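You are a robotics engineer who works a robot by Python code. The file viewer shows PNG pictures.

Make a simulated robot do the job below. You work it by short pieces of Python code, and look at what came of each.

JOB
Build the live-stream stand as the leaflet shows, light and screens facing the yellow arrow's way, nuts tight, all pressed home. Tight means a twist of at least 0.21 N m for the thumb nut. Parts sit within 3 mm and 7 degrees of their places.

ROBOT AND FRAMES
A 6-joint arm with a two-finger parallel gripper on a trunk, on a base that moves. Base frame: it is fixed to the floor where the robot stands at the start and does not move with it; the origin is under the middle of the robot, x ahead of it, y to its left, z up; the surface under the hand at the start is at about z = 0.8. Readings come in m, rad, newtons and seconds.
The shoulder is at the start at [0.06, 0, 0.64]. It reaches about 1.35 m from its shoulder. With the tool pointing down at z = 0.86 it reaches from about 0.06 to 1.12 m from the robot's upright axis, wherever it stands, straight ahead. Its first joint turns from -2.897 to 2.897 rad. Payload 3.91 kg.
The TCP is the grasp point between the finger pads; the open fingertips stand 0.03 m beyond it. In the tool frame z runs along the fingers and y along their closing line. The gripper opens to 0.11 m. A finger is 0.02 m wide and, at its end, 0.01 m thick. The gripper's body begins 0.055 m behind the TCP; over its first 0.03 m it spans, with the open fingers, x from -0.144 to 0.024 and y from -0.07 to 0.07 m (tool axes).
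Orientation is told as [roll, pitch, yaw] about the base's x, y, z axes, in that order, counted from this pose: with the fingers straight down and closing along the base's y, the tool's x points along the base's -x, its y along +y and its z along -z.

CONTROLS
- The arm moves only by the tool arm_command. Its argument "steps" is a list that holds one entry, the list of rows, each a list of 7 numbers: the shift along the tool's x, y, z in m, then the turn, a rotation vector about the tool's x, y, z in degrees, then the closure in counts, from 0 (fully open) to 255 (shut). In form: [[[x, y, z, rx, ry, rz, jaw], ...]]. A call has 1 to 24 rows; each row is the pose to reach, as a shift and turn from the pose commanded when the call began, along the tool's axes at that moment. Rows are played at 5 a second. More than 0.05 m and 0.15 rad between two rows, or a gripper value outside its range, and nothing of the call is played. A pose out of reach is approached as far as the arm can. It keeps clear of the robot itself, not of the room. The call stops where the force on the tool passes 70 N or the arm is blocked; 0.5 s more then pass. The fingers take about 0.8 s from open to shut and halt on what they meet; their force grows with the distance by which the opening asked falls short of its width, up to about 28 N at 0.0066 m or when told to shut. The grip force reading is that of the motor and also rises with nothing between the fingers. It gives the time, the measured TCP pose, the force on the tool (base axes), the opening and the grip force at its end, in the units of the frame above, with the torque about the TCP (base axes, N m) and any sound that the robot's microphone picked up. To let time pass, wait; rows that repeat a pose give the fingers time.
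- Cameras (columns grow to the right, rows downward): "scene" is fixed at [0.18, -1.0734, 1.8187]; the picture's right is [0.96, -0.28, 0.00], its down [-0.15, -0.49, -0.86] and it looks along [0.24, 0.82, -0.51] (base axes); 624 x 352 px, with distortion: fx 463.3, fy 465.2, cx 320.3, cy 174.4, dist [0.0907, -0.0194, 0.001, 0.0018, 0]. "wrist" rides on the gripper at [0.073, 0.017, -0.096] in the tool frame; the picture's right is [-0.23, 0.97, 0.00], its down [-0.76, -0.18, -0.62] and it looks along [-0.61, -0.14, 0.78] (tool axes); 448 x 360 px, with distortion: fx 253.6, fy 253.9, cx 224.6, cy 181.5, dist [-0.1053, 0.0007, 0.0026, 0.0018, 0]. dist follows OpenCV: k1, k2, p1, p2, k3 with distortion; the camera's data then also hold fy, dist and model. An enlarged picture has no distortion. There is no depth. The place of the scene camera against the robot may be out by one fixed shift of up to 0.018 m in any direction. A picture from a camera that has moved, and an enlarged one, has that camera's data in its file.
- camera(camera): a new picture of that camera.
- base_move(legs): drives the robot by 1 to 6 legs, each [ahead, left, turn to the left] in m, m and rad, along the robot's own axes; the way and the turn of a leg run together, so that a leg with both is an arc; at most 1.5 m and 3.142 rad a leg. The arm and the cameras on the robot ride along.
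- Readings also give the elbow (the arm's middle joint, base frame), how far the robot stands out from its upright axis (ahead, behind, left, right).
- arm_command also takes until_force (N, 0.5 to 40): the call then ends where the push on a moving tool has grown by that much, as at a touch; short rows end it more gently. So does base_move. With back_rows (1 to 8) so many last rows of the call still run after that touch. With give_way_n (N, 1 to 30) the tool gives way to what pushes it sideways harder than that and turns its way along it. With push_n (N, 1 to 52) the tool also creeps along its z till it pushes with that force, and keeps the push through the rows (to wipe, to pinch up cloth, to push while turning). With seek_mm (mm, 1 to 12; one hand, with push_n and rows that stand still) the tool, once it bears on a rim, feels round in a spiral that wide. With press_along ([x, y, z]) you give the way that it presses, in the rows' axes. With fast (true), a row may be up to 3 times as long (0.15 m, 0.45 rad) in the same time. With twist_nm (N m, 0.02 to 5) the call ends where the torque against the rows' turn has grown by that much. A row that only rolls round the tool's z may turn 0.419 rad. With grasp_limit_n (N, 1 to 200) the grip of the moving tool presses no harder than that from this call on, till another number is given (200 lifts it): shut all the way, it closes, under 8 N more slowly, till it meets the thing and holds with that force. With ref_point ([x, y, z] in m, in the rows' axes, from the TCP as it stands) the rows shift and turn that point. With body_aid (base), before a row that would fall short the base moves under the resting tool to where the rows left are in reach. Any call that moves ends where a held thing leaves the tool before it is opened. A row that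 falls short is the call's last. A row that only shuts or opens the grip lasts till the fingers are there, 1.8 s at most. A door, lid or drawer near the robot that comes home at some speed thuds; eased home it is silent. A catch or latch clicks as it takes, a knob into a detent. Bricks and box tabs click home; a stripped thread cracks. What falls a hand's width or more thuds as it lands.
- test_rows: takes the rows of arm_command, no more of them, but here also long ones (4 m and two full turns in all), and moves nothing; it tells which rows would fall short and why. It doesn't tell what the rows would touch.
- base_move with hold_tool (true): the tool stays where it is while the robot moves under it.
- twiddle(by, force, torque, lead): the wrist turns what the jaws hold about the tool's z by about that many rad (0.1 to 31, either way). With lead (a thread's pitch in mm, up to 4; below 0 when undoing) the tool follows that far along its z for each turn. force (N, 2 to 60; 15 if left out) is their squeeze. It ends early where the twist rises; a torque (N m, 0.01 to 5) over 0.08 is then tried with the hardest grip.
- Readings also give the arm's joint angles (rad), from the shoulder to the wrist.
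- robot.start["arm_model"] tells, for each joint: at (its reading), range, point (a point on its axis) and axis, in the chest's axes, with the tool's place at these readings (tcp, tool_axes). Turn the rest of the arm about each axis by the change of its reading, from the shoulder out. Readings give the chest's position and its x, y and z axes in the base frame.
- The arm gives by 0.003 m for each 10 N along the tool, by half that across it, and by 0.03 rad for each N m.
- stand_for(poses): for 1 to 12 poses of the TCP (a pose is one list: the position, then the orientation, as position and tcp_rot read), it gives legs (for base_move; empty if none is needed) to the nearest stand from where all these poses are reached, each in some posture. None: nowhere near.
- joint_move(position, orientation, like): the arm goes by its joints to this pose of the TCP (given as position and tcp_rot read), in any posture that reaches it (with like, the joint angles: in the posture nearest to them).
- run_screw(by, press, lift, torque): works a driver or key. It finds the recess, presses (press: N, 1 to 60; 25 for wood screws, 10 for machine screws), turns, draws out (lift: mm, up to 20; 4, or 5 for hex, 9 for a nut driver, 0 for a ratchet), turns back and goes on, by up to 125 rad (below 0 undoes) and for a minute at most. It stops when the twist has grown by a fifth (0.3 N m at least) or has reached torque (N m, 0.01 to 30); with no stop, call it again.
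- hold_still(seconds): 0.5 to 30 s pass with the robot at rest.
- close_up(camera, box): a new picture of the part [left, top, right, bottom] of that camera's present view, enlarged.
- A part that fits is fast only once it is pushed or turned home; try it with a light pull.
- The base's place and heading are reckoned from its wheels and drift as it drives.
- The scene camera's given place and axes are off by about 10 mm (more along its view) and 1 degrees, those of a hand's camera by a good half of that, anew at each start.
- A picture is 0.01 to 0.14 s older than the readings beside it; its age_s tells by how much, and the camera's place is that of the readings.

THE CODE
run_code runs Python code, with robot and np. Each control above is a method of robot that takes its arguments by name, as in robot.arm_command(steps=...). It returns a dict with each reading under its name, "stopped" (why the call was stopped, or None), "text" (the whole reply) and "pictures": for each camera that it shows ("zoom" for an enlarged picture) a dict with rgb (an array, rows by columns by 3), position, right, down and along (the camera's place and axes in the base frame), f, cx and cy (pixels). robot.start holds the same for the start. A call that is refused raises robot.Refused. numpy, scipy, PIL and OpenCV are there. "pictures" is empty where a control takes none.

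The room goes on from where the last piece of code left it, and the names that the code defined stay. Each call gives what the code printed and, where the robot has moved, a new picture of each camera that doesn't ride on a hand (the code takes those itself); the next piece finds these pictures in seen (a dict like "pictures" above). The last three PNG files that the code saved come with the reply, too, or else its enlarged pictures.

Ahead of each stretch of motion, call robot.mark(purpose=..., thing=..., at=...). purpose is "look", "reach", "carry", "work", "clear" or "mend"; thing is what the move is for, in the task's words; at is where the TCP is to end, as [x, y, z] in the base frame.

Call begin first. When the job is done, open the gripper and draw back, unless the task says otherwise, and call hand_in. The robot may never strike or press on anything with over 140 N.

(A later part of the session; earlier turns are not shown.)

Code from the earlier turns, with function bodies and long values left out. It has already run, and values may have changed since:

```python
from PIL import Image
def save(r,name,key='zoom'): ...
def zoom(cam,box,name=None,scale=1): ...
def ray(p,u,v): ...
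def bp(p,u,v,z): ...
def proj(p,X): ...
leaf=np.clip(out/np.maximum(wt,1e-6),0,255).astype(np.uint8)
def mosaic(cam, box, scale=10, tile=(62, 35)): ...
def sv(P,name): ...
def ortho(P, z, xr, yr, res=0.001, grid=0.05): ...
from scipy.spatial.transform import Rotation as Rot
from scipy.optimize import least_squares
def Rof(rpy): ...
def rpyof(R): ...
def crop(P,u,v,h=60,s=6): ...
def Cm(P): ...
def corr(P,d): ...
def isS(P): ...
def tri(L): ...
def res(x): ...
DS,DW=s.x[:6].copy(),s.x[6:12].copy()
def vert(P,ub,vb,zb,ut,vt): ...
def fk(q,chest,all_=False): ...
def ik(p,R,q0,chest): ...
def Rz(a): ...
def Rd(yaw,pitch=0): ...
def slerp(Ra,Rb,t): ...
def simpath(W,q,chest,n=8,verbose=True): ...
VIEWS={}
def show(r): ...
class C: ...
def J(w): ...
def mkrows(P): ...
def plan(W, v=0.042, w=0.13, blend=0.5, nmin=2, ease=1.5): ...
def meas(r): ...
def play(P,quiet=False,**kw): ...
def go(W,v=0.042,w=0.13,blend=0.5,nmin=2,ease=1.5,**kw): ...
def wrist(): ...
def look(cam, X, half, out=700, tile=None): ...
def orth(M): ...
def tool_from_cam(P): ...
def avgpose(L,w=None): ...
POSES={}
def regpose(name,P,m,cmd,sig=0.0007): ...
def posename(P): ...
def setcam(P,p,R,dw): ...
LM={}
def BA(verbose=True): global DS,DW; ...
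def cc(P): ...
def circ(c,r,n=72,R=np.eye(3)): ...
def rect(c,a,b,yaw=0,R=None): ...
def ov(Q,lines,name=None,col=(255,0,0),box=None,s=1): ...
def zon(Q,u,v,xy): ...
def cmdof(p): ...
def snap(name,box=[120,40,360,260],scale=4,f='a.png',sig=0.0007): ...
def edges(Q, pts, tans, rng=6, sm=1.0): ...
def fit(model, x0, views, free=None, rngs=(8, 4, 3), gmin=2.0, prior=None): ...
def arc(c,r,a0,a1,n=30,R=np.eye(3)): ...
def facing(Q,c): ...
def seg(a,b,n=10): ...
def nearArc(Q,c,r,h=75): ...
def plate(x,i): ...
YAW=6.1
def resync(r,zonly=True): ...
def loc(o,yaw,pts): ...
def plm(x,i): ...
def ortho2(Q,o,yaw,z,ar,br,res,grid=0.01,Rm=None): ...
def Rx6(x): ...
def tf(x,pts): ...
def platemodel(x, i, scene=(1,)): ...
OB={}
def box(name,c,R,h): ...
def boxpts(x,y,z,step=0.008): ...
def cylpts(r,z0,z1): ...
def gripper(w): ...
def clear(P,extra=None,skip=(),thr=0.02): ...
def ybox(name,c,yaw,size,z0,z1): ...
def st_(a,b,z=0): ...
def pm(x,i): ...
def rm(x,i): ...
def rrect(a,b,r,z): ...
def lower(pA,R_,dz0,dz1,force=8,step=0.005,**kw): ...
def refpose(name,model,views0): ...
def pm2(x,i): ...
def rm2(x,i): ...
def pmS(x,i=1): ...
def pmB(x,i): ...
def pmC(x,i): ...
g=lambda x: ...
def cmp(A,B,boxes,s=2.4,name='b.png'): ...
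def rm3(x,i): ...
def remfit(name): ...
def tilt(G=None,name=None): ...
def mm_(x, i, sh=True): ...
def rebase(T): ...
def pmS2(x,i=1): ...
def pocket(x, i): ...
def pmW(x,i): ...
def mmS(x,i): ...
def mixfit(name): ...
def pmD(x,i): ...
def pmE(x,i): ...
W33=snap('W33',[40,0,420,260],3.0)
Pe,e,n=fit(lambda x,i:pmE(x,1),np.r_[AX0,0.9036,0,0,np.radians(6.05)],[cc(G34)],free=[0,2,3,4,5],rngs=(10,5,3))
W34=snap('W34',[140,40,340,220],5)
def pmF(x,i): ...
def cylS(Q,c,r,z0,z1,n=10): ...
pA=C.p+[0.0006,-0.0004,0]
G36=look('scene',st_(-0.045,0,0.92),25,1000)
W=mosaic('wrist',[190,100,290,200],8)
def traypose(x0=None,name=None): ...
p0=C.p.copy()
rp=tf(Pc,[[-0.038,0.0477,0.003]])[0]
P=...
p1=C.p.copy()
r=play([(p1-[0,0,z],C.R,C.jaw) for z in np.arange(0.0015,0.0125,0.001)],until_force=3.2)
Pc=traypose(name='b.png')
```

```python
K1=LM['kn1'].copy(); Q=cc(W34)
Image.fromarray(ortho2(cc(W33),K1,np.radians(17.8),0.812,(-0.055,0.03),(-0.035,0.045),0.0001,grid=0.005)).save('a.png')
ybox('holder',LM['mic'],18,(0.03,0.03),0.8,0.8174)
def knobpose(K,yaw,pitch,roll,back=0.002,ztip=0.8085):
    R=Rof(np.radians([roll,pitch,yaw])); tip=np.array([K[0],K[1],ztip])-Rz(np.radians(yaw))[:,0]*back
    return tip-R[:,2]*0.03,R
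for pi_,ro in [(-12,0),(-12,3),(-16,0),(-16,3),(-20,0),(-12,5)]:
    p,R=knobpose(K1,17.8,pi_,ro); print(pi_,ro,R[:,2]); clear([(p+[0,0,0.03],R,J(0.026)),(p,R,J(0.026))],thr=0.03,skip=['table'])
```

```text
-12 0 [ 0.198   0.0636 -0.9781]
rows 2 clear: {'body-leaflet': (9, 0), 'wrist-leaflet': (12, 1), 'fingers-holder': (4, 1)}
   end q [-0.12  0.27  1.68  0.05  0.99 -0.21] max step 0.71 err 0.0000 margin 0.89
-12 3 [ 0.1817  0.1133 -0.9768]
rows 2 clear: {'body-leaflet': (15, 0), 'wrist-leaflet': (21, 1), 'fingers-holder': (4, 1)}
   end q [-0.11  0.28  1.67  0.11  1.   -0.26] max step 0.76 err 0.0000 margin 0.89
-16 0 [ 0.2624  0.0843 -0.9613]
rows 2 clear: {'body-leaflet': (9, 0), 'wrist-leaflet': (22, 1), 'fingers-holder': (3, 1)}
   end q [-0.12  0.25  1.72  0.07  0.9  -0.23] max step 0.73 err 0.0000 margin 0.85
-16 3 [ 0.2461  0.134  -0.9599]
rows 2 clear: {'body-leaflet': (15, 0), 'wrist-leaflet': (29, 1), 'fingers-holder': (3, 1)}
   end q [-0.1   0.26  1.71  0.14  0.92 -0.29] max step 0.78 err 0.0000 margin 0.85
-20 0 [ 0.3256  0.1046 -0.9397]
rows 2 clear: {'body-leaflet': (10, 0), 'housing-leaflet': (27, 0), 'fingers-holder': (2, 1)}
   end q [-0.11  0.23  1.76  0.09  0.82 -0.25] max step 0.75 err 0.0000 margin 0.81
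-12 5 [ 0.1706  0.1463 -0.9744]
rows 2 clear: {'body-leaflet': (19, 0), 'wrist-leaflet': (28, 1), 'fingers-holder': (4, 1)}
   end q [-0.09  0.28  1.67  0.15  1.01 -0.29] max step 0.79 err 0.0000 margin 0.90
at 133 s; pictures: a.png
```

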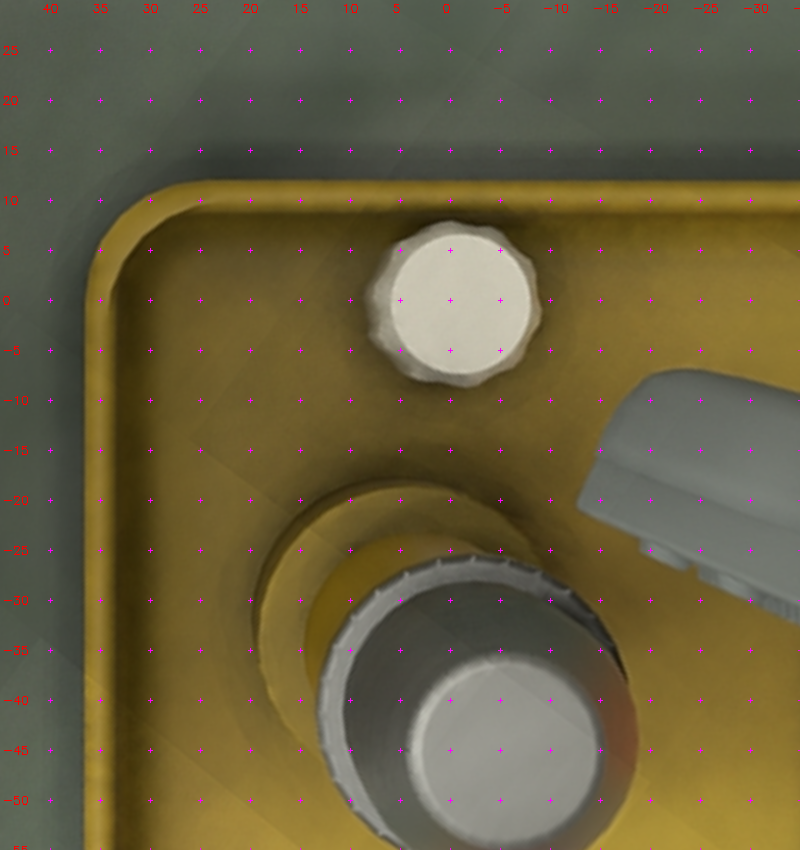

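```python
import inspect
S=mosaic('scene',[150,40,560,300],3,tile=(104,59)); sv(S,'a.png')
print(type(leaf), getattr(leaf,'shape',None))
L=Image.fromarray(leaf); print(L.size)
L.thumbnail((1400,1000)); L.save('b.png')
print({k:(v if not isinstance(v,np.ndarray) else v.shape) for k,v in OB.items()} if isinstance(OB,dict) else OB)
```

```text
<class 'numpy.ndarray'> (1500, 2000, 3)
(2000, 1500)
{'leaflet': (array([0.728 , 0.5129, 0.9332]), array([[ 0.2236,  0.4873, -0.8441],
       [-0.9747,  0.1118, -0.1936],
       [ 0.    ,  0.866 ,  0.5   ]]), array([0.2106, 0.152 , 0.003 ])), 'wall': (array([0.9547, 0.5524, 1.3   ]), array([[ 0.9521, -0.3057,  0.    ],
       [ 0.3057,  0.9521,  0.    ],
       [ 0.    ,  0.    ,  1.    ]]), array([0.05, 2.  , 1.5 ])), 'table': (array([0.6 , 0.45, 0.79]), array([[ 0.9521, -0.3057,  0.    ],
       [ 0.3057,  0.9521,  0.    ],
       [ 0.    ,  0.    ,  1.    ]]), array([0.3  , 0.6  , 0.014])), 'cradle2': (array([0.868, 0.088, 0.827]), array([[ 0.9563, -0.2924,  0.    ],
       [ 0.2924,  0.9563,  0.    ],
       [ 0.    ,  0.    ,  1.    ]]), array([0.01  , 0.0425, 0.027 ])), 'cradle1': (array([0.635, 0.195, 0.827]), array([[ 0.9563, -0.2924,  0.    ],
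       [ 0.2924,  0.9563,  0.    ],
       [ 0.    ,  0.    ,  1.    ]]), array([0.0425, 0.01  , 0.027 ])), 'plate': (array([0.4994, 0.4043, 0.892 ]), array([[ 0.9943, -0.1063,  0.    ],
       [ 0.1063,  0.9943,  0.    ],
       [ 0.    ,  0.    ,  1.    ]]), array([0.049, 0.078, 0.002])), 'black': (array([0.5302, 0.4076, 0.8645]), array([[ 0.9943, -0.1063,  0.    ],
       [ 0.1063,  0.9943,  0.    ],
       [ 0.    ,  0.    ,  1.    ]]), array([0.013 , 0.013 , 0.0545])), 'remote': (array([0.4832, 0.4509, 0.9005]), array([[ 0.9943, -0.1063,  0.    ],
       [ 0.1063,  0.9943,  0.    ],
       [ 0.    ,  0.    ,  1.    ]]), array([0.026 , 0.016 , 0.0065])), 'mixer': (array([0.4934, 0.3554, 0.907 ]), array([[ 0.9943, -0.1063,  0.    ],
       [ 0.1063,  0.9943,  0.    ],
       [ 0.    ,  0.    ,  1.    ]]), array([0.032, 0.022, 0.013])), 'mic': (array([0.4717, 0.4014, 0.93  ]), array([[ 0.9943, -0.1063,  0.    ],
       [ 0.1063,  0.9943,  0.    ],
       [ 0.    ,  0.    ,  1.    ]]), array([0.0115, 0.0115, 0.036 ])), 'holder': (array([0.7903, 0.2473, 0.8087]), array([[ 0.9511, -0.309 ,  0.    ],
       [ 0.309 ,  0.9511,  0.    ],
       [ 0.    ,  0.    ,  1.    ]]), array([0.015 , 0.015 , 0.0087]))}
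at 133 s; pictures: a.png, b.png
```

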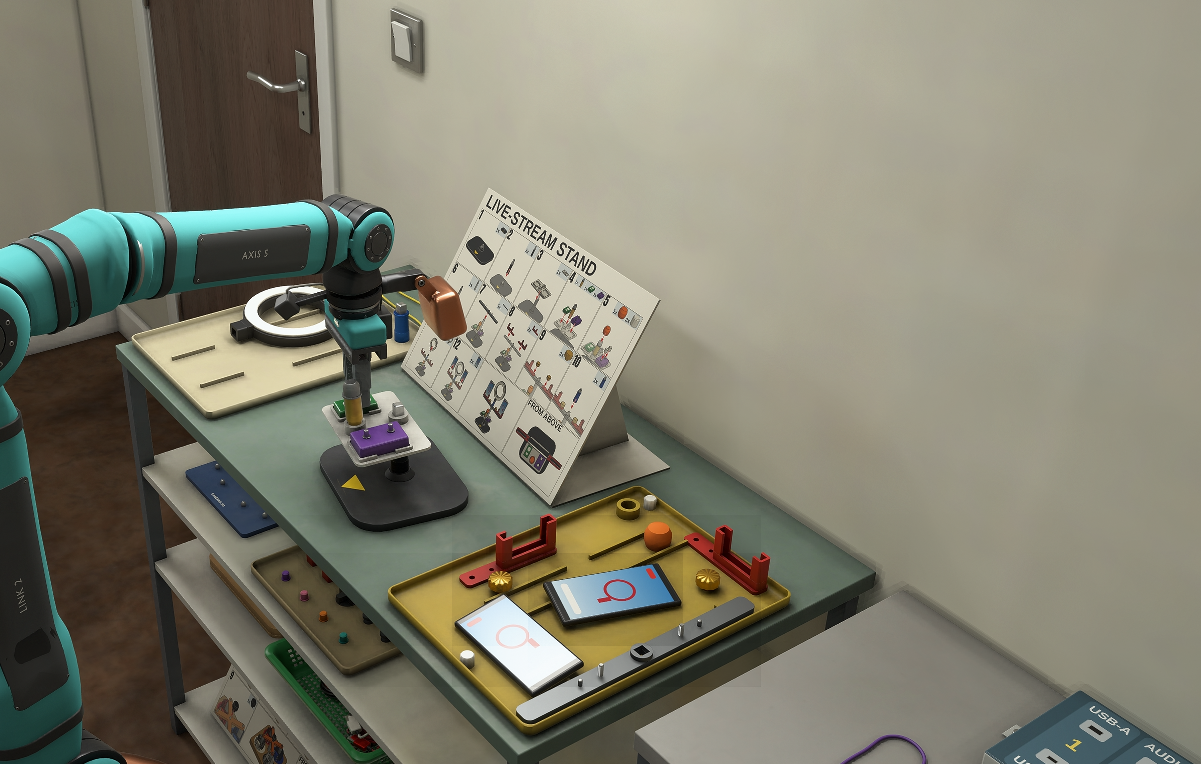

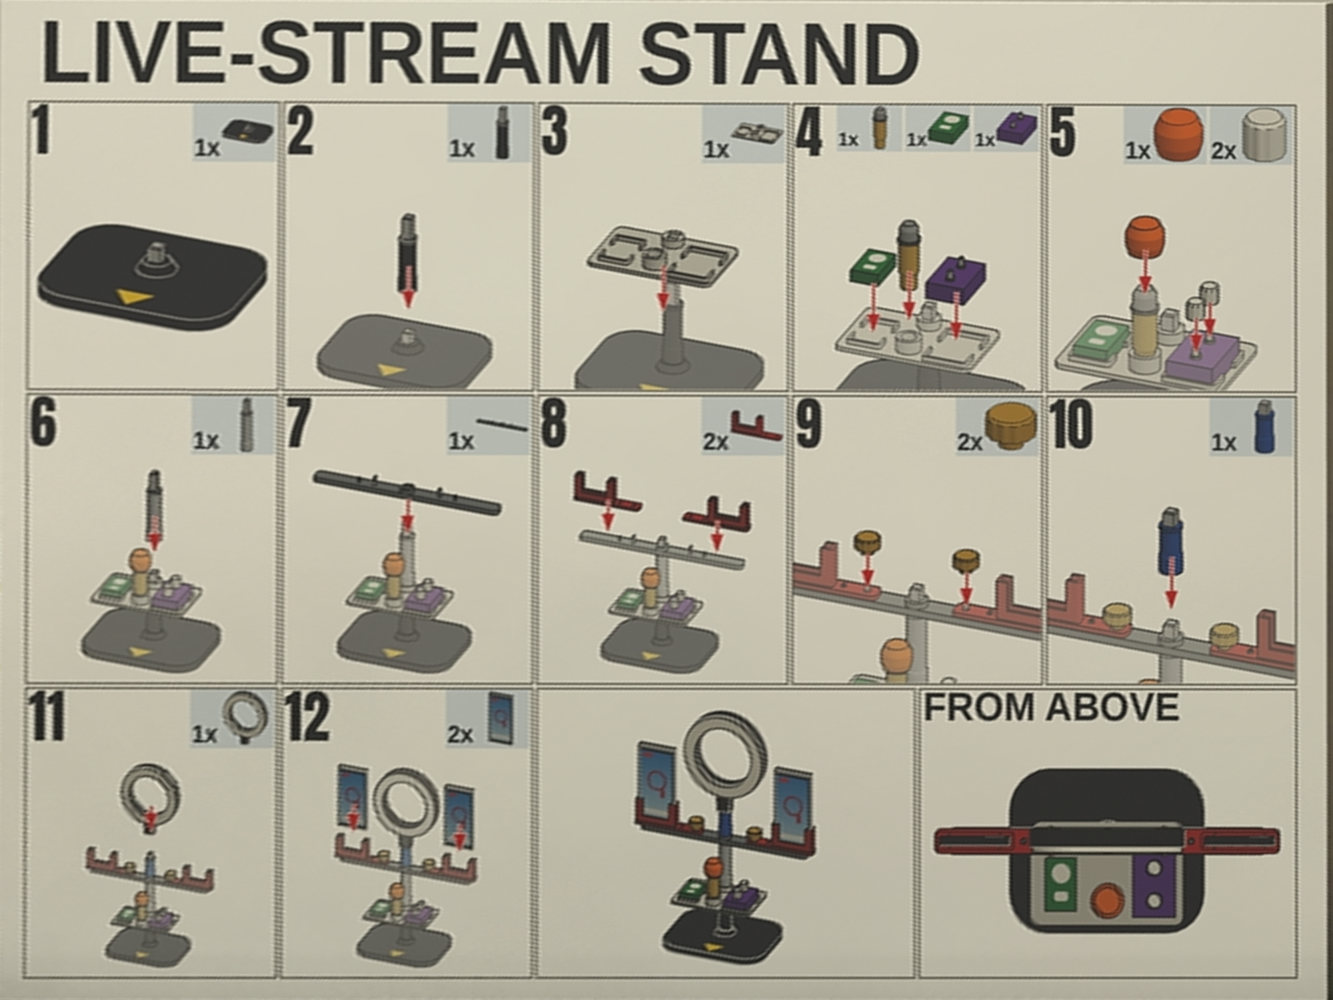

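```python
K1=LM['kn1'].copy()
pK,RK=knobpose(K1,17.8,-12,3,back=0.002,ztip=0.8085)
hov=pK-RK[:,2]*0.035
W=[([0.487,0.453,1.015],None,J(0.028)),([0.56,0.30,1.015],slerp(C.R,RK,0.4),None),([0.72,0.205,0.95],RK,None),(hov,RK,None)]
P=plan(W,blend=0.6); clear(P,thr=0.03); print(pK,hov)
```

```text
rows 16 clear: {'body-leaflet': (17, 15), 'fingers-plate': (24, 0), 'fingers-black': (21, 0), 'fingers-remote': (11, 0), 'fingers-mic': (10, 1), 'fingers-holder': (23, 15)}
   end q [-0.1   0.25  1.64  0.11  1.06 -0.26] max step 0.10 err 0.0000 margin 0.56
[0.8158 0.2489 0.8378] [0.8095 0.245  0.872 ]
at 133 s; pictures: none, as the robot has not moved
```

```python
robot.mark(purpose='reach',thing='knob',at=pK.tolist())
r=play(P+[P[-1]])
V=snap('W40',box=[130,60,350,260],scale=4,f=None)
Q=cc(V)
Lk=[circ(K1,0.00875),circ([K1[0],K1[1],0.804],0.00875)]
ov(Q,Lk,'a.png')
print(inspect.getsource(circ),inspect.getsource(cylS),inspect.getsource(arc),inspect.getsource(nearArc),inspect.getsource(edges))
```

```text
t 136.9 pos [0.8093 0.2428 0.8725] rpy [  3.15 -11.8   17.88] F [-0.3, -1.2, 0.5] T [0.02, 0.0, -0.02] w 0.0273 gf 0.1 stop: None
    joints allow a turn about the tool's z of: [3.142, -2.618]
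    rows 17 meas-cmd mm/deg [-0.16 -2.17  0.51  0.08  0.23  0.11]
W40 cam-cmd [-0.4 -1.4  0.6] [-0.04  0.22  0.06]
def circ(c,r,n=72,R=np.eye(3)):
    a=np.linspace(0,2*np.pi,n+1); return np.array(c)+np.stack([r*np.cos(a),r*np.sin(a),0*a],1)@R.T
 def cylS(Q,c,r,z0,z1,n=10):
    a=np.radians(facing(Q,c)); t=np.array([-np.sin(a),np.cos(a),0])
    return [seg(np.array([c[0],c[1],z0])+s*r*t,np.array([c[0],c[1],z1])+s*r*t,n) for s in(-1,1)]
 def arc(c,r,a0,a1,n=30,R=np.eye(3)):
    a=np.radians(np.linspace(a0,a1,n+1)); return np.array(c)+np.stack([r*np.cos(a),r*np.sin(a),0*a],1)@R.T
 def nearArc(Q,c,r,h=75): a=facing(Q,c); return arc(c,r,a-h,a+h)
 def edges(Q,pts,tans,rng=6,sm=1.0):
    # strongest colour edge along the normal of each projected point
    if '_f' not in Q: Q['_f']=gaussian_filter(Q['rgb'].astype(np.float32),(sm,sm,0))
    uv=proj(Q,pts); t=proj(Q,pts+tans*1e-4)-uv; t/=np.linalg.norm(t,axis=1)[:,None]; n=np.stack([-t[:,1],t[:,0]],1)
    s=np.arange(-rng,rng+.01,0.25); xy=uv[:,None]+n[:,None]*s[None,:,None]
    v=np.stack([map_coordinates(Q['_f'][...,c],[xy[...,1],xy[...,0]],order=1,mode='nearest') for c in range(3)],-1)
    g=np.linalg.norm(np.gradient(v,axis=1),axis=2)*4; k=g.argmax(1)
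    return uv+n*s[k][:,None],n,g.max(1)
at 137 s; pictures: scene, a.png
```

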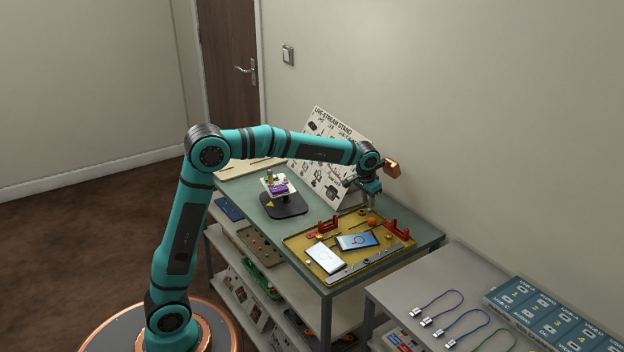

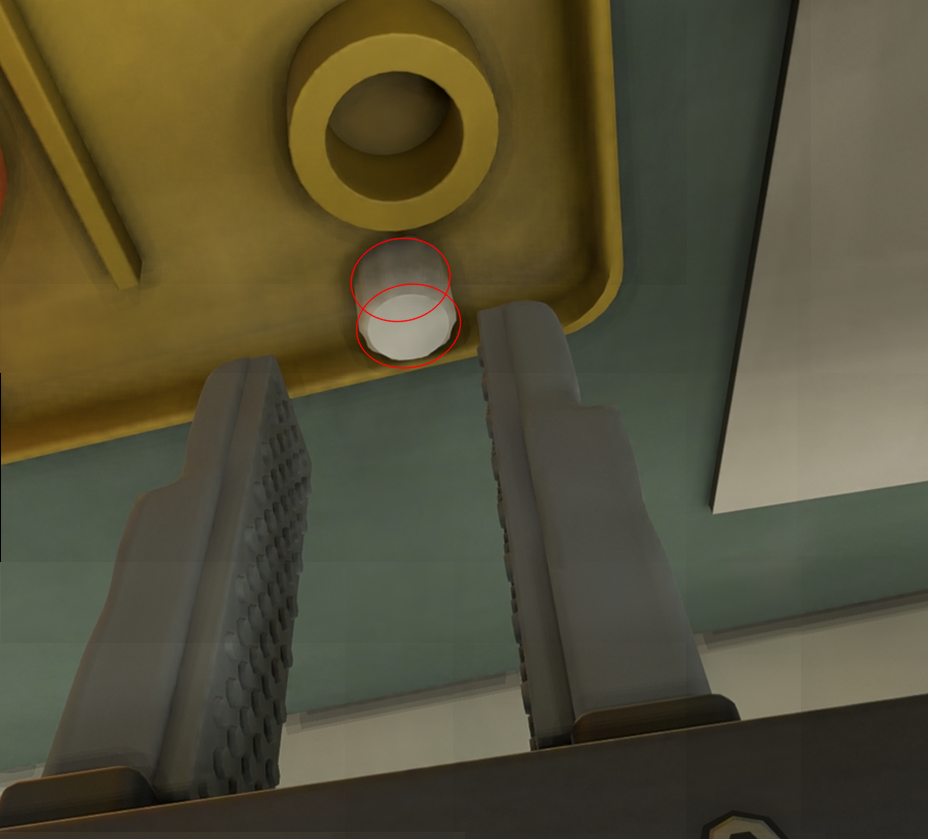

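```python
v=POSES['W40']; print(v.keys()); print(np.round(v['p']-C.p,4))
def mk(x,i):
    c=np.array([x[0],x[1],0.817]); return [circ(c,0.0072)]
x,e,n=fit(mk,K1[:2],[Q],rngs=(6,3)); print(x,e, (x-K1[:2])*1000)
def rebase_snap(name):
    v=POSES[name]; p,R=avgpose([v['tc'],meas(C.last)]); C.p=np.array(p); C.off=np.zeros(3); return p,R
p_,R_=rebase_snap('W40'); print(p_)
# knob place relative to the camera-based pose -> shift into the averaged pose
K1f=np.array([x[0],x[1],0.817])+(p_-v['p'])*[1,1,0]
pK,RK=knobpose(K1f,17.8,-12,3,back=0.002,ztip=0.8085); print(K1f,pK)
P=plan([(pK-RK[:,2]*0.012,RK,J(0.026)),(pK,RK,J(0.026))],v=0.014,blend=0.3); clear(P,thr=0.02)
r=play(P+[P[-1]],until_force=6)
if not r['stopped']:
    r=play([(pK,RK,255)],grasp_limit_n=200)
V=snap('W41',box=[130,60,350,260],scale=4,f='a.png')
```

```text
dict_keys(['p', 'R', 'sig', 'cmd', 'm', 'tc', 'camkey'])
[-0.0003 -0.0018  0.0005]
[0.8236 0.2531] 1.5014172532070242 [0.3944 0.1229]
[0.8092 0.2432 0.8725]
[0.8236 0.2531 0.817 ] [0.8162 0.2491 0.8378]
rows 5 clear: {'body-leaflet': (17, 4), 'fingers-table': (1, 4), 'fingers-holder': (4, 4)}
   end q [-0.11  0.28  1.67  0.11  1.   -0.26] max step 0.02 err 0.0000 margin 0.89
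t 138.9 pos [0.8156 0.2496 0.8376] rpy [  2.98 -11.63  17.93] F [-0.2, 1.2, 0.1] T [-0.02, 0.03, 0.01] w 0.0255 gf 0.0 stop: None
    joints allow a turn about the tool's z of: [3.142, -2.618]
    rows 6 meas-cmd mm/deg [-0.61  0.54 -0.2  -0.13  0.34  0.13]
t 139.4 pos [0.8148 0.2512 0.8359] rpy [  2.98 -11.63  17.93] F [0.1, 0.4, -0.2] T [-0.02, 0.04, -0.01] w 0.0153 gf 28.2 stop: None
    mean force: [-0.07, 0.02, -0.05] | joints allow a turn about the tool's z of: [3.142, -2.618]
    rows 1 meas-cmd mm/deg [-1.41  2.14 -1.9  -0.13  0.34  0.13]
W41 cam-cmd [-0.6  1.6 -0.6] [-0.06  0.34  0.09]
at 139 s; pictures: scene, a.png
```

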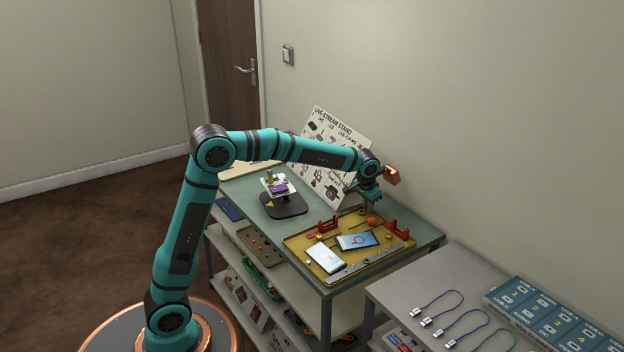

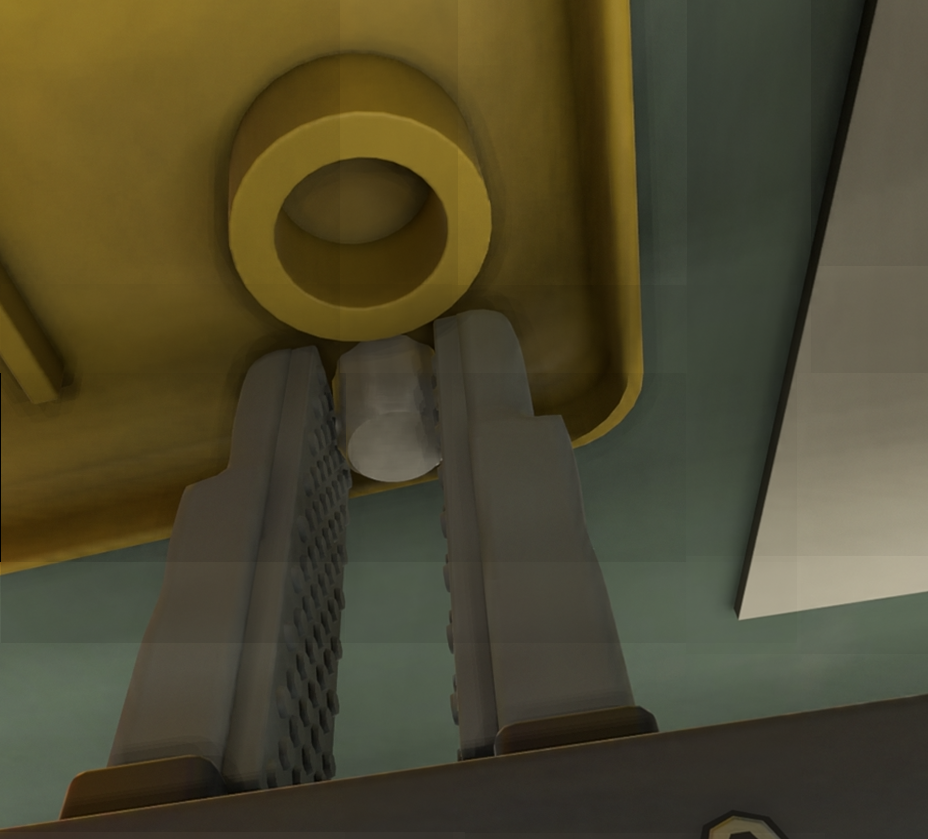

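```python
def toolcam(P):
    # the wrist picture as a camera in the tool frame
    return setcam(P,np.zeros(3),np.eye(3),DW)
V41=VIEWS['W41']; Qt=toolcam(V41)
def knobT(x):
    # x: top centre (tool frame), pitch of the knob axis ; axis 'down' points from top to bottom
    c=np.array([x[0],x[1],x[2]]); Rk=Rot.from_rotvec([0,x[3],0]).as_matrix(); return c,Rk
c0=RK.T@(K1f-pK); d0=RK.T@np.array([0,0,-1.]); print(c0,d0)
def mkT(x,i):
    c,Rk=knobT(x); return [arc(c,0.0072,100,260,R=Rk),arc(c+Rk[:,2]*0.013,0.0086,-55,40,R=Rk)]
x0=np.r_[c0[0],0,c0[2],np.arctan2(d0[0],d0[2])]
ov(Qt,mkT(x0,0),'a.png',box=[250,260,550,560],s=3)
G=look('scene',st_(-0.03,0,0.9),30,1000); sv(G,'b.png')
print(x0)
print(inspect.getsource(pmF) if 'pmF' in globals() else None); print(Pe,Pc)
```

```text
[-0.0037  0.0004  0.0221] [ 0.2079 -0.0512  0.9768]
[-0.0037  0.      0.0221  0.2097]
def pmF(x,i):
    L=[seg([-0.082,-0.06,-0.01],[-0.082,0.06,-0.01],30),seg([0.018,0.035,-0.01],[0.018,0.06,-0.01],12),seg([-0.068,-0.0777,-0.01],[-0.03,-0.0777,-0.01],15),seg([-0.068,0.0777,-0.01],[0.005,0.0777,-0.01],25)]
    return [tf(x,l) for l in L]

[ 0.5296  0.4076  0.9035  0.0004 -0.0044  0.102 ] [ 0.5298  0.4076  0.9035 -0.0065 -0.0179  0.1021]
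at 139 s; pictures: a.png, b.png
```

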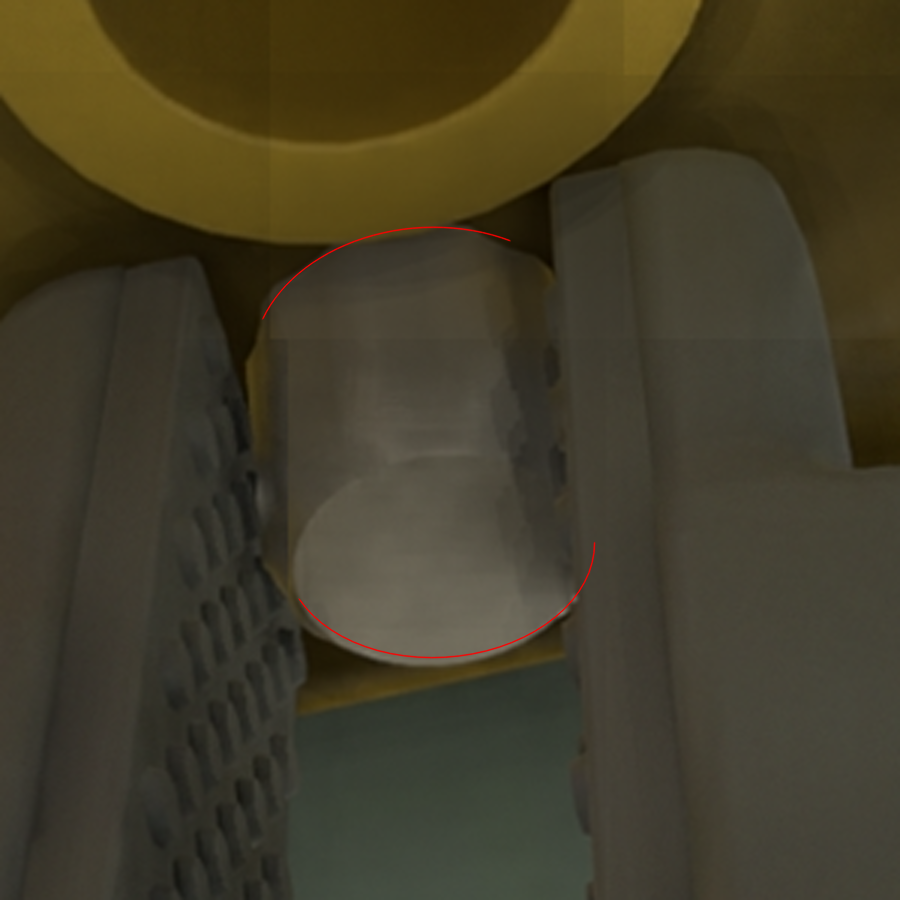

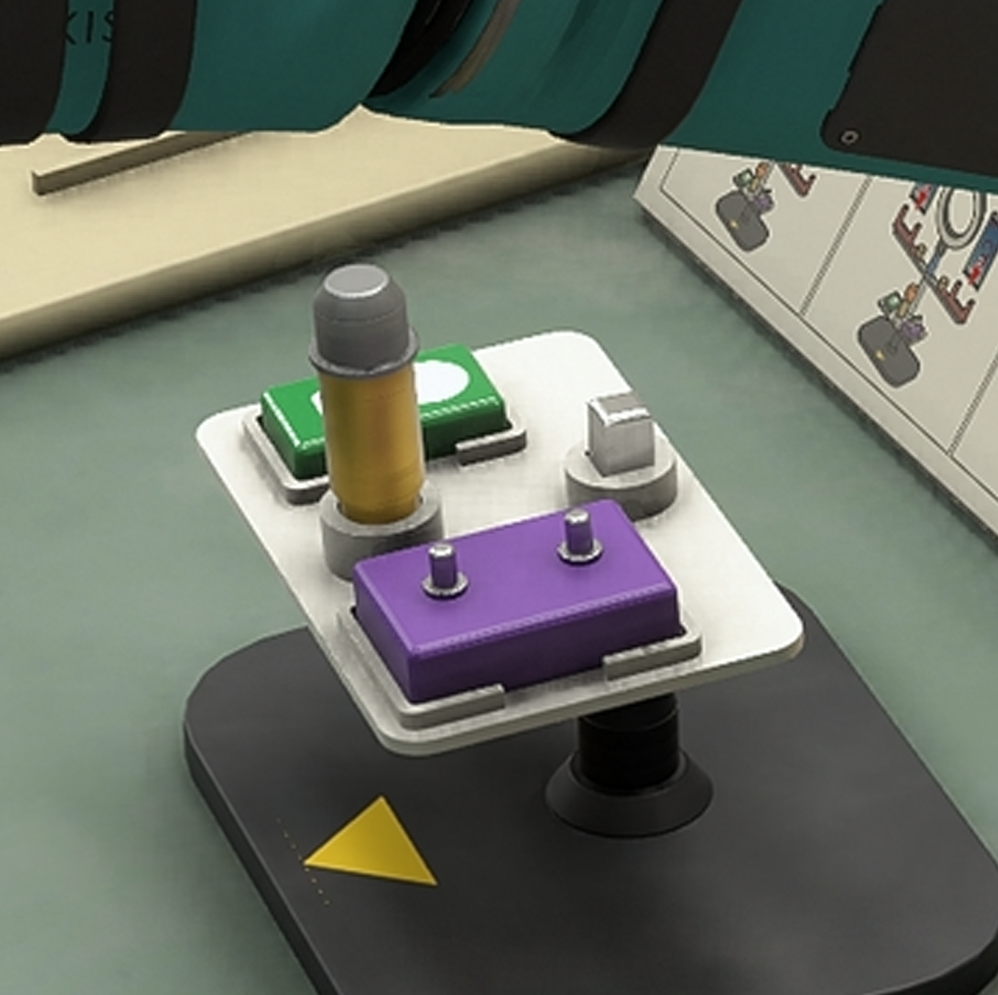

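```python
Tp=traypose()
GS=G; Gc=cc(GS)
for a,(u,v) in ((-0.0263,(576,516)),(-0.0583,(441,551))):
    X=tf(Tp,np.array([[a,-0.048,0.0165]]))[0]; print(np.round(X,4),proj(Gc,X),np.round(bp(Gc,u,v,X[2]),4))
xk,e,n=fit(mkT,x0,[Qt],free=[0,1],rngs=(5,3)); print(xk,e)
cT,RkT=knobT(xk); botT=cT+RkT[:,2]*0.013
Sr=tf(Tp,np.array([[-0.0263,-0.048,0.0165]]))[0]
Rp=Rd(6,-12)
def kp(X,R,botT=botT): return np.array(X)-R@botT
hov=kp(Sr+[0,0,0.014],Rp); print(hov)
held=np.vstack([circ(cT,0.0087,12,RkT),circ(botT,0.0087,12,RkT)])
W=[(pK-RK[:,2]*0.05,RK,255),([0.70,0.215,0.975],None,None),([0.55,0.30,0.995],Rp,None),(hov,Rp,255)]
P=plan(W,blend=0.7); clear(P,extra={'w':0.017,'held':held},thr=0.025)
```

```text
tray [0.53   0.4076 0.9035] [-0.2118 -0.6683  5.8568] 0.30890153509481544
[0.5085 0.3572 0.9199] [[583.3806 520.6448]] [0.5074 0.3596 0.9199]
[0.4767 0.3539 0.9195] [[448.0404 550.4833]] [0.4751 0.3542 0.9195]
[-0.0039 -0.0005  0.0221  0.2097] 1.1653277047332433
[0.5001 0.3568 0.9677]
rows 13 clear: {'body-leaflet': (16, 1), 'fingers-table': (14, 0), 'fingers-mixer': (16, 12), 'fingers-mic': (11, 12), 'fingers-holder': (3, 0), 'held-table': (12, 0), 'held-mixer': (14, 12), 'held-holder': (6, 0)}
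   end q [-0.47 -0.23  1.99 -0.08  1.19  0.39] max step 0.11 err 0.0000 margin 0.57
at 139 s; pictures: 1726_zoom.png, 1728_zoom.png, 1729_zoom.png
```

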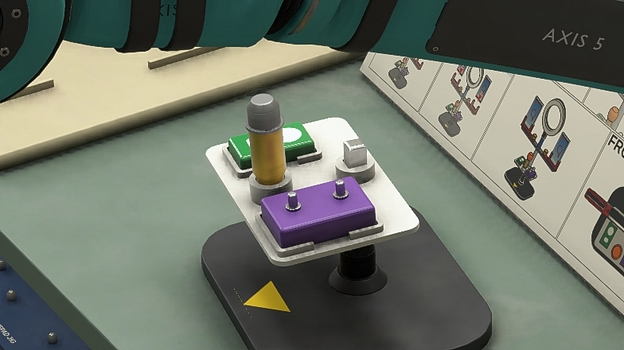

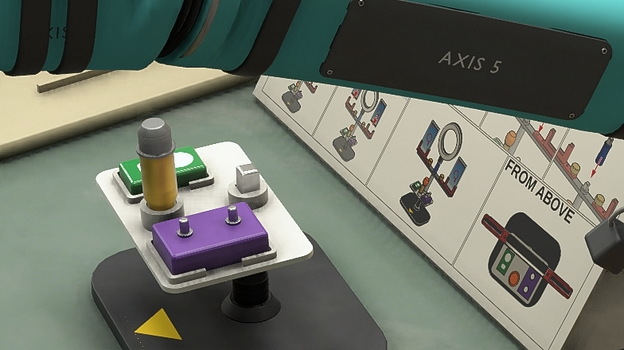

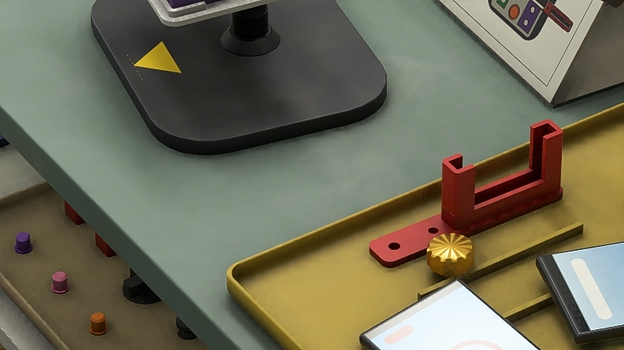

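```python
hov=kp(Sr+[-0.0008,0.001,0.014],Rp)
W=[(pK+[-0.002,-0.003,0.045],RK,255),([0.70,0.215,0.975],None,None),([0.55,0.30,0.995],Rp,None),(hov,Rp,255)]
P=plan(W,blend=0.6); clear(P,extra={'w':0.017,'held':held},thr=0.02)
robot.mark(purpose='carry',thing='knob',at=kp(Sr-[0,0,0.009],Rp).tolist())
r=play(P+[P[-1]])
V=snap('W42',box=[130,60,350,260],scale=4,f='a.png')
G=look('scene',st_(-0.04,-0.03,0.92),22,900); sv(G,'b.png')
```

```text
rows 13 clear: {'body-leaflet': (16, 1), 'fingers-table': (15, 0), 'fingers-mixer': (16, 12), 'fingers-mic': (10, 12), 'fingers-holder': (5, 0), 'held-table': (13, 0), 'held-mixer': (14, 12), 'held-holder': (8, 0)}
   end q [-0.47 -0.23  2.   -0.08  1.19  0.39] max step 0.11 err 0.0000 margin 0.57
t 142.5 pos [0.4998 0.3606 0.9681] rpy [ -0.11 -11.75   6.3 ] F [-0.8, -0.3, -0.4] T [-0.04, 0.03, -0.03] w 0.0153 gf 28.6 stop: None
    joints allow a turn about the tool's z of: [2.618, -3.316]
    rows 14 meas-cmd mm/deg [ 0.55  2.76  0.39 -0.14  0.24  0.28]
W42 cam-cmd [2.8 2.8 0.9] [-0.16  0.14  0.23]
at 143 s; pictures: scene, a.png, b.png
```

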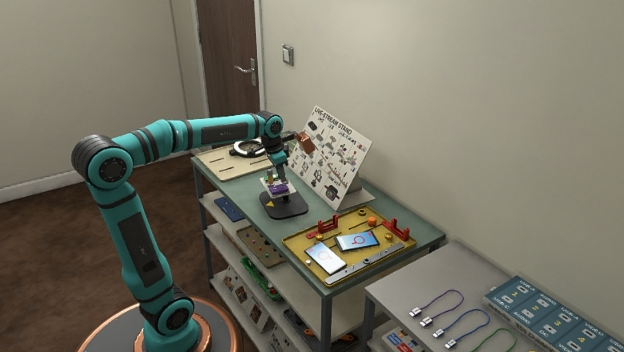

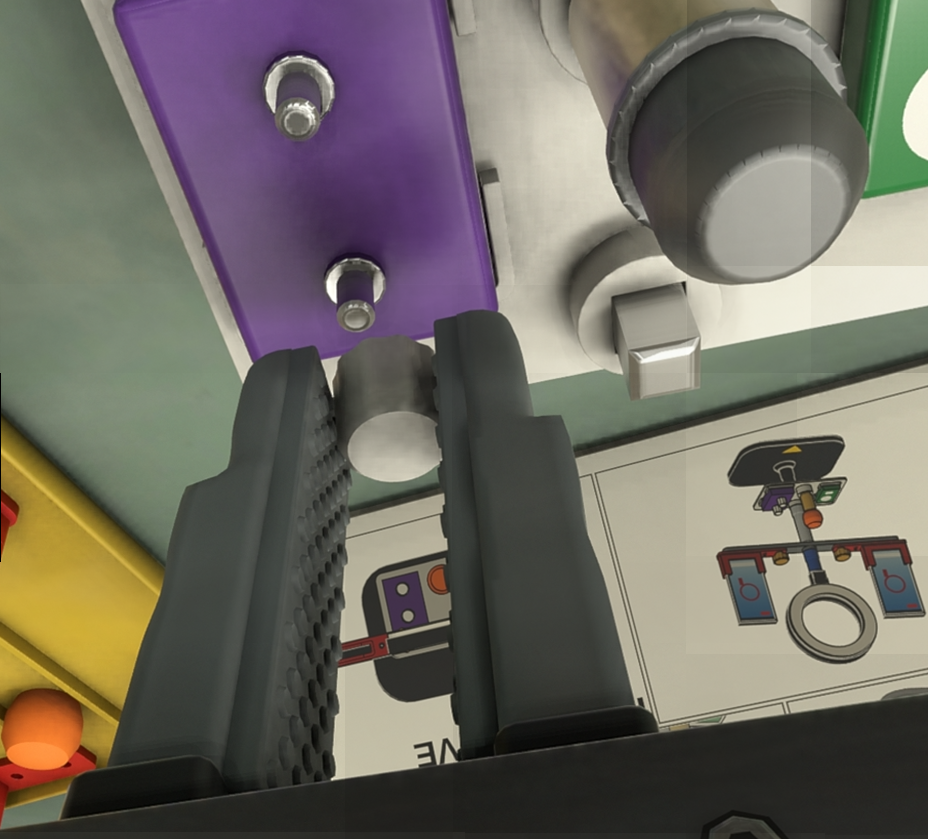

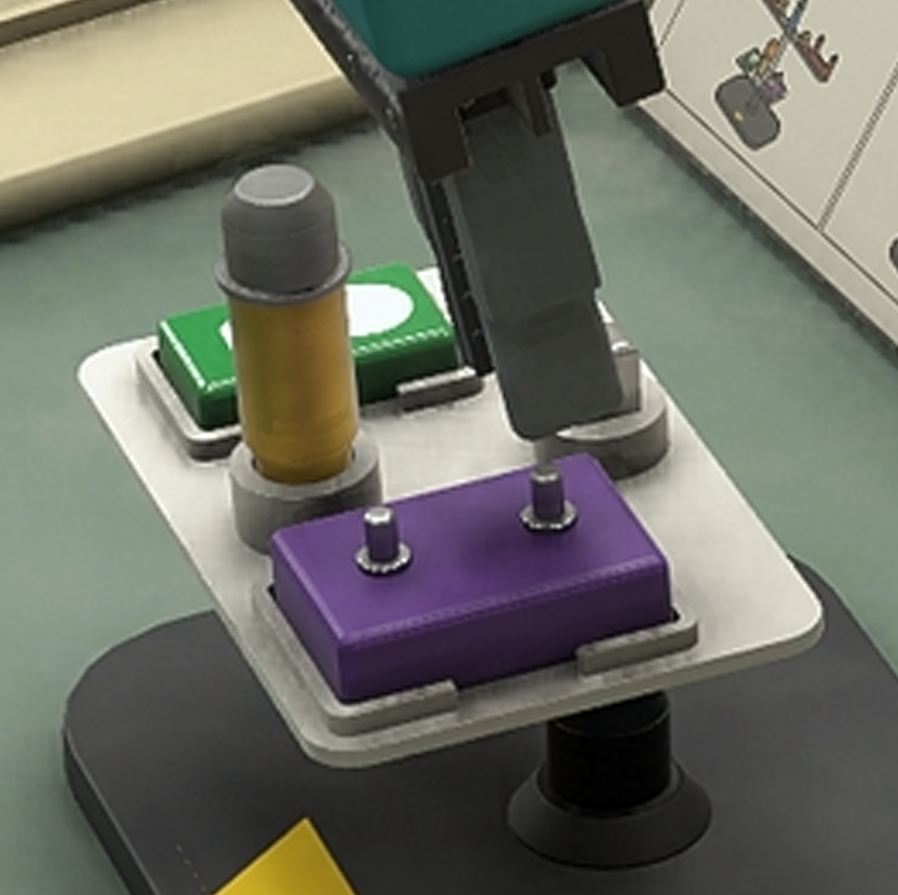

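```python
V42=VIEWS['W42']; G42=G; Gc=cc(G42); v=POSES['W42']; print(v['p'],v['tc'][0],v['m'][0] if isinstance(v['m'],tuple) else v['m'],C.p)
R_=v['R']
def handfit(V,R_,p0,obs,fixed,zpri,Gc,sigp=0.0008):
    # obs: name->(wrist uv, scene uv) ; fixed: name->xyz ; zpri: name->(z,sigma)
    names=[k for k in obs if k not in fixed]
    X0=np.r_[p0,np.concatenate([bp(Gc,*obs[k][1],zpri[k][0]) for k in names])]
    def f(x):
        Q=setcam(V,x[:3],R_,DW); r=list((x[:3]-p0)/sigp)
        for k,(uw,us) in obs.items():
            X=fixed[k] if k in fixed else x[3+3*names.index(k):6+3*names.index(k)]
            if uw is not None: r+=list((proj(Q,X)[0]-uw)/1.5)
            if us is not None and k not in fixed: r+=list((proj(Gc,X)[0]-us)/1.5)
            if k in zpri: r.append((X[2]-zpri[k][0])/zpri[k][1])
        return np.array(r)
    s=least_squares(f,X0,x_scale=0.001); print('res',np.round(s.fun,1))
    return s.x[:3],{k:s.x[3+3*i:6+3*i] for i,k in enumerate(names)}
obs={'rear':((356,316),(546,472)),'front':((297,119),(379,514)),'mic':((773,208),(275,185)),'spig':((668,378),None)}
ph,Xs=handfit(V42,R_,v['p'],obs,{'spig':np.array([0.5298,0.4076,0.9187])},{'rear':(0.9199,0.0007),'front':(0.9195,0.0007),'mic':(0.966,0.002)},Gc)
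print(ph,Xs); print('knob bottom',ph+R_@botT)
def fingerL(p,R,w,s=-1):
    y=s*(w/2+0.01); return [np.array(l)@R.T+p for l in (seg([0.01,y,0.012],[0.01,y,0.027],8),seg([-0.01,y,0.012],[-0.01,y,0.027],8),seg([-0.007,y,0.03],[0.007,y,0.03],8))]
ov(Gc,fingerL(ph,R_,0.0153)+[circ(ph+R_@botT,0.0086,R=R_@RkT)]+[circ(Xs['rear'],0.003)],'b.png',box=[400,250,700,550],s=3)
ov(setcam(V42,ph,R_,DW),[circ(Xs['rear'],0.003),circ(Xs['front'],0.003),rect(np.array([0.5298,0.4076,0.9187]),0.006,0.006,6) if False else circ([0.5298,0.4076,0.9187],0.006)],'a.png')
```

```text
[0.5009 0.3606 0.9683] [0.5021 0.3607 0.9686] [0.4998 0.3606 0.9681] [0.4993 0.3578 0.9677]
res [ 1.2  0.8 -0.3  0.3 -0.3  0.3  0.7  2.1  0.1 -0.1  0.1  0.3  0.8  0.3  1.1 -1.6  1.4 -1.4 -0.8 -1.4]
[0.5019 0.3613 0.9681] {'rear': array([0.5073, 0.3575, 0.9214]), 'front': array([0.4752, 0.3542, 0.92  ]), 'mic': array([0.4679, 0.4025, 0.9632])}
knob bottom [0.5102 0.3616 0.9343]
at 143 s; pictures: b.png, a.png
```

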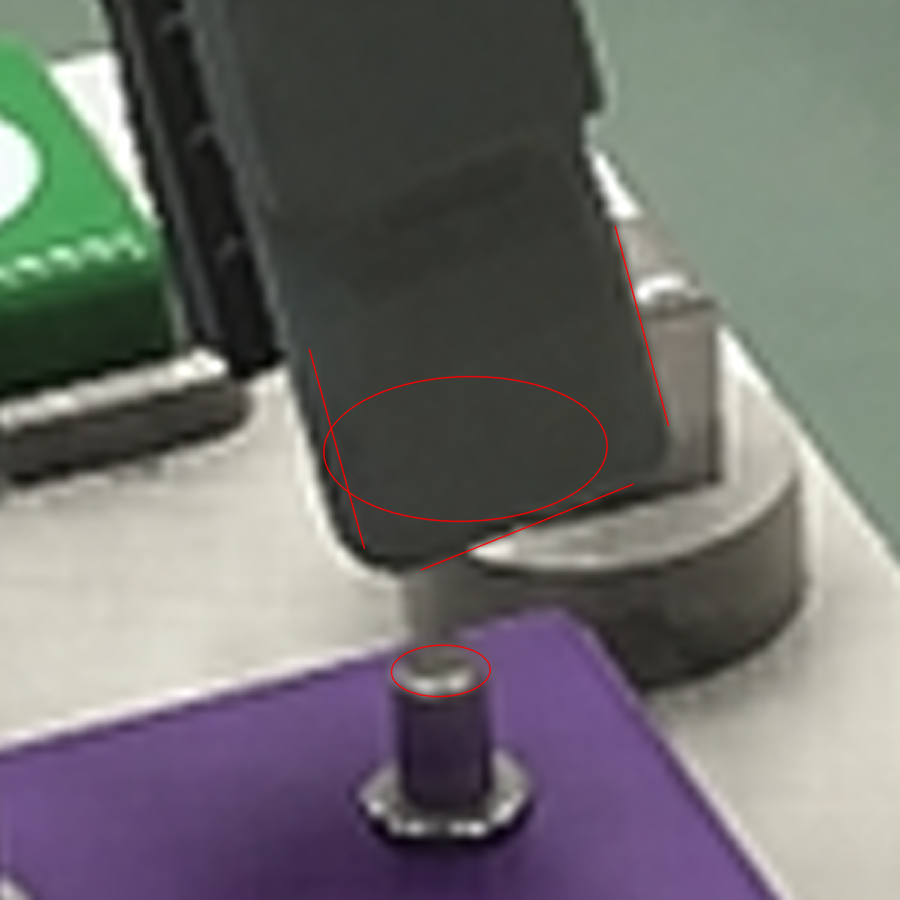

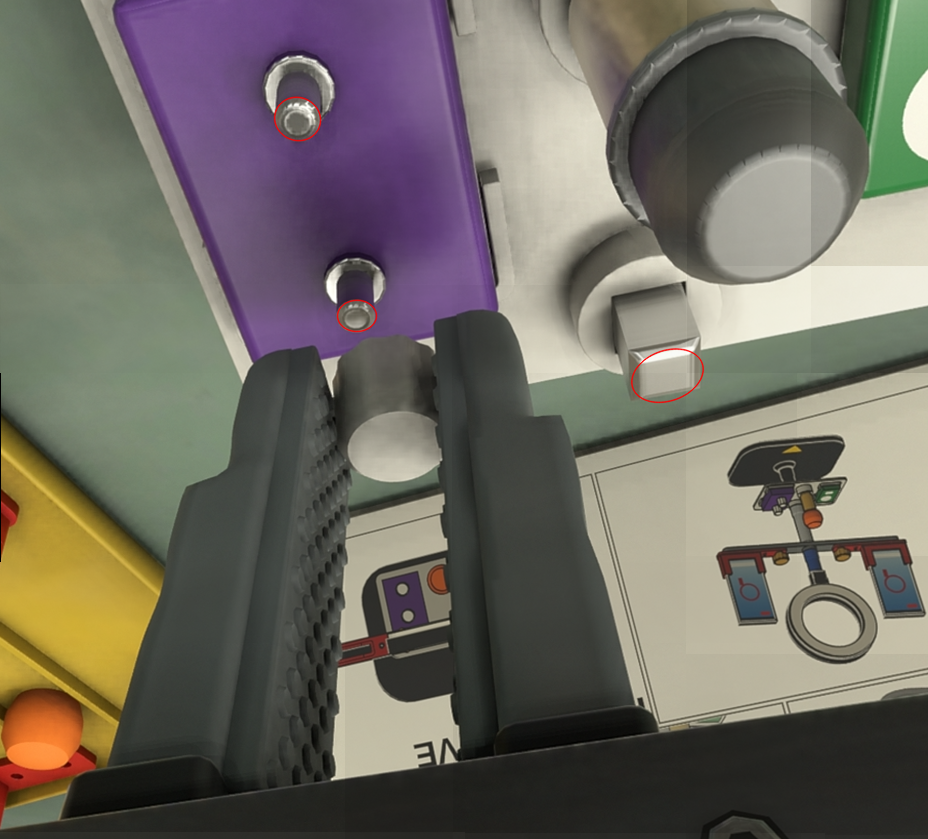

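```python
C.p=ph-[0.0002,0,0]; C.off=np.zeros(3)
dR=R_@C.R.T; print(np.degrees(Rot.from_matrix(dR).as_rotvec()))
Sr=Xs['rear'].copy(); Sr[2]=0.921
Rp=Rd(6,-13.5); axS=Rz(np.radians(6))@np.array([-np.sin(np.radians(1.5)),0,np.cos(np.radians(1.5))])
tgt=kp(Sr+axS*0.0028,Rp)
P=plan([(tgt,Rp,255)],v=0.008,blend=0)
r=play(P+[P[-1]])
V=snap('W43',box=[130,60,350,260],scale=4,f=None)
G=look('scene',st_(-0.04,-0.03,0.92),22,900)
v=POSES['W43']; print(v['p'])
Q=setcam(V,C.p,v['R'],DW)
ov(Q,[circ(Xs['rear'],0.003),circ(Xs['front'],0.003),circ(Xs['mic'],0.006),circ([0.5298,0.4076,0.9187],0.006)],'a.png')
ov(cc(G),fingerL(C.p,v['R'],0.0153)+[circ(C.p+v['R']@botT,0.0086,R=v['R']@RkT)]+[circ(Xs['rear'],0.003)],'b.png',box=[400,300,700,600],s=3)
```

```text
[-0.1496  0.1913  0.2526]
t 143.7 pos [0.4944 0.3546 0.9566] rpy [  0.23 -13.52   6.02] F [-0.4, 0.7, 0.1] T [0.01, 0.01, 0.0] w 0.0153 gf 28.0 stop: None
    joints allow a turn about the tool's z of: [2.618, -3.316]
    rows 5 meas-cmd mm/deg [-3.49 -2.39 -0.78  0.22  0.    0.07]
W43 cam-cmd [ 0.2 -2.5  0. ] [0.31 0.03 0.07]
[0.4963 0.3545 0.957 ]
at 144 s; pictures: scene, a.png, b.png
```

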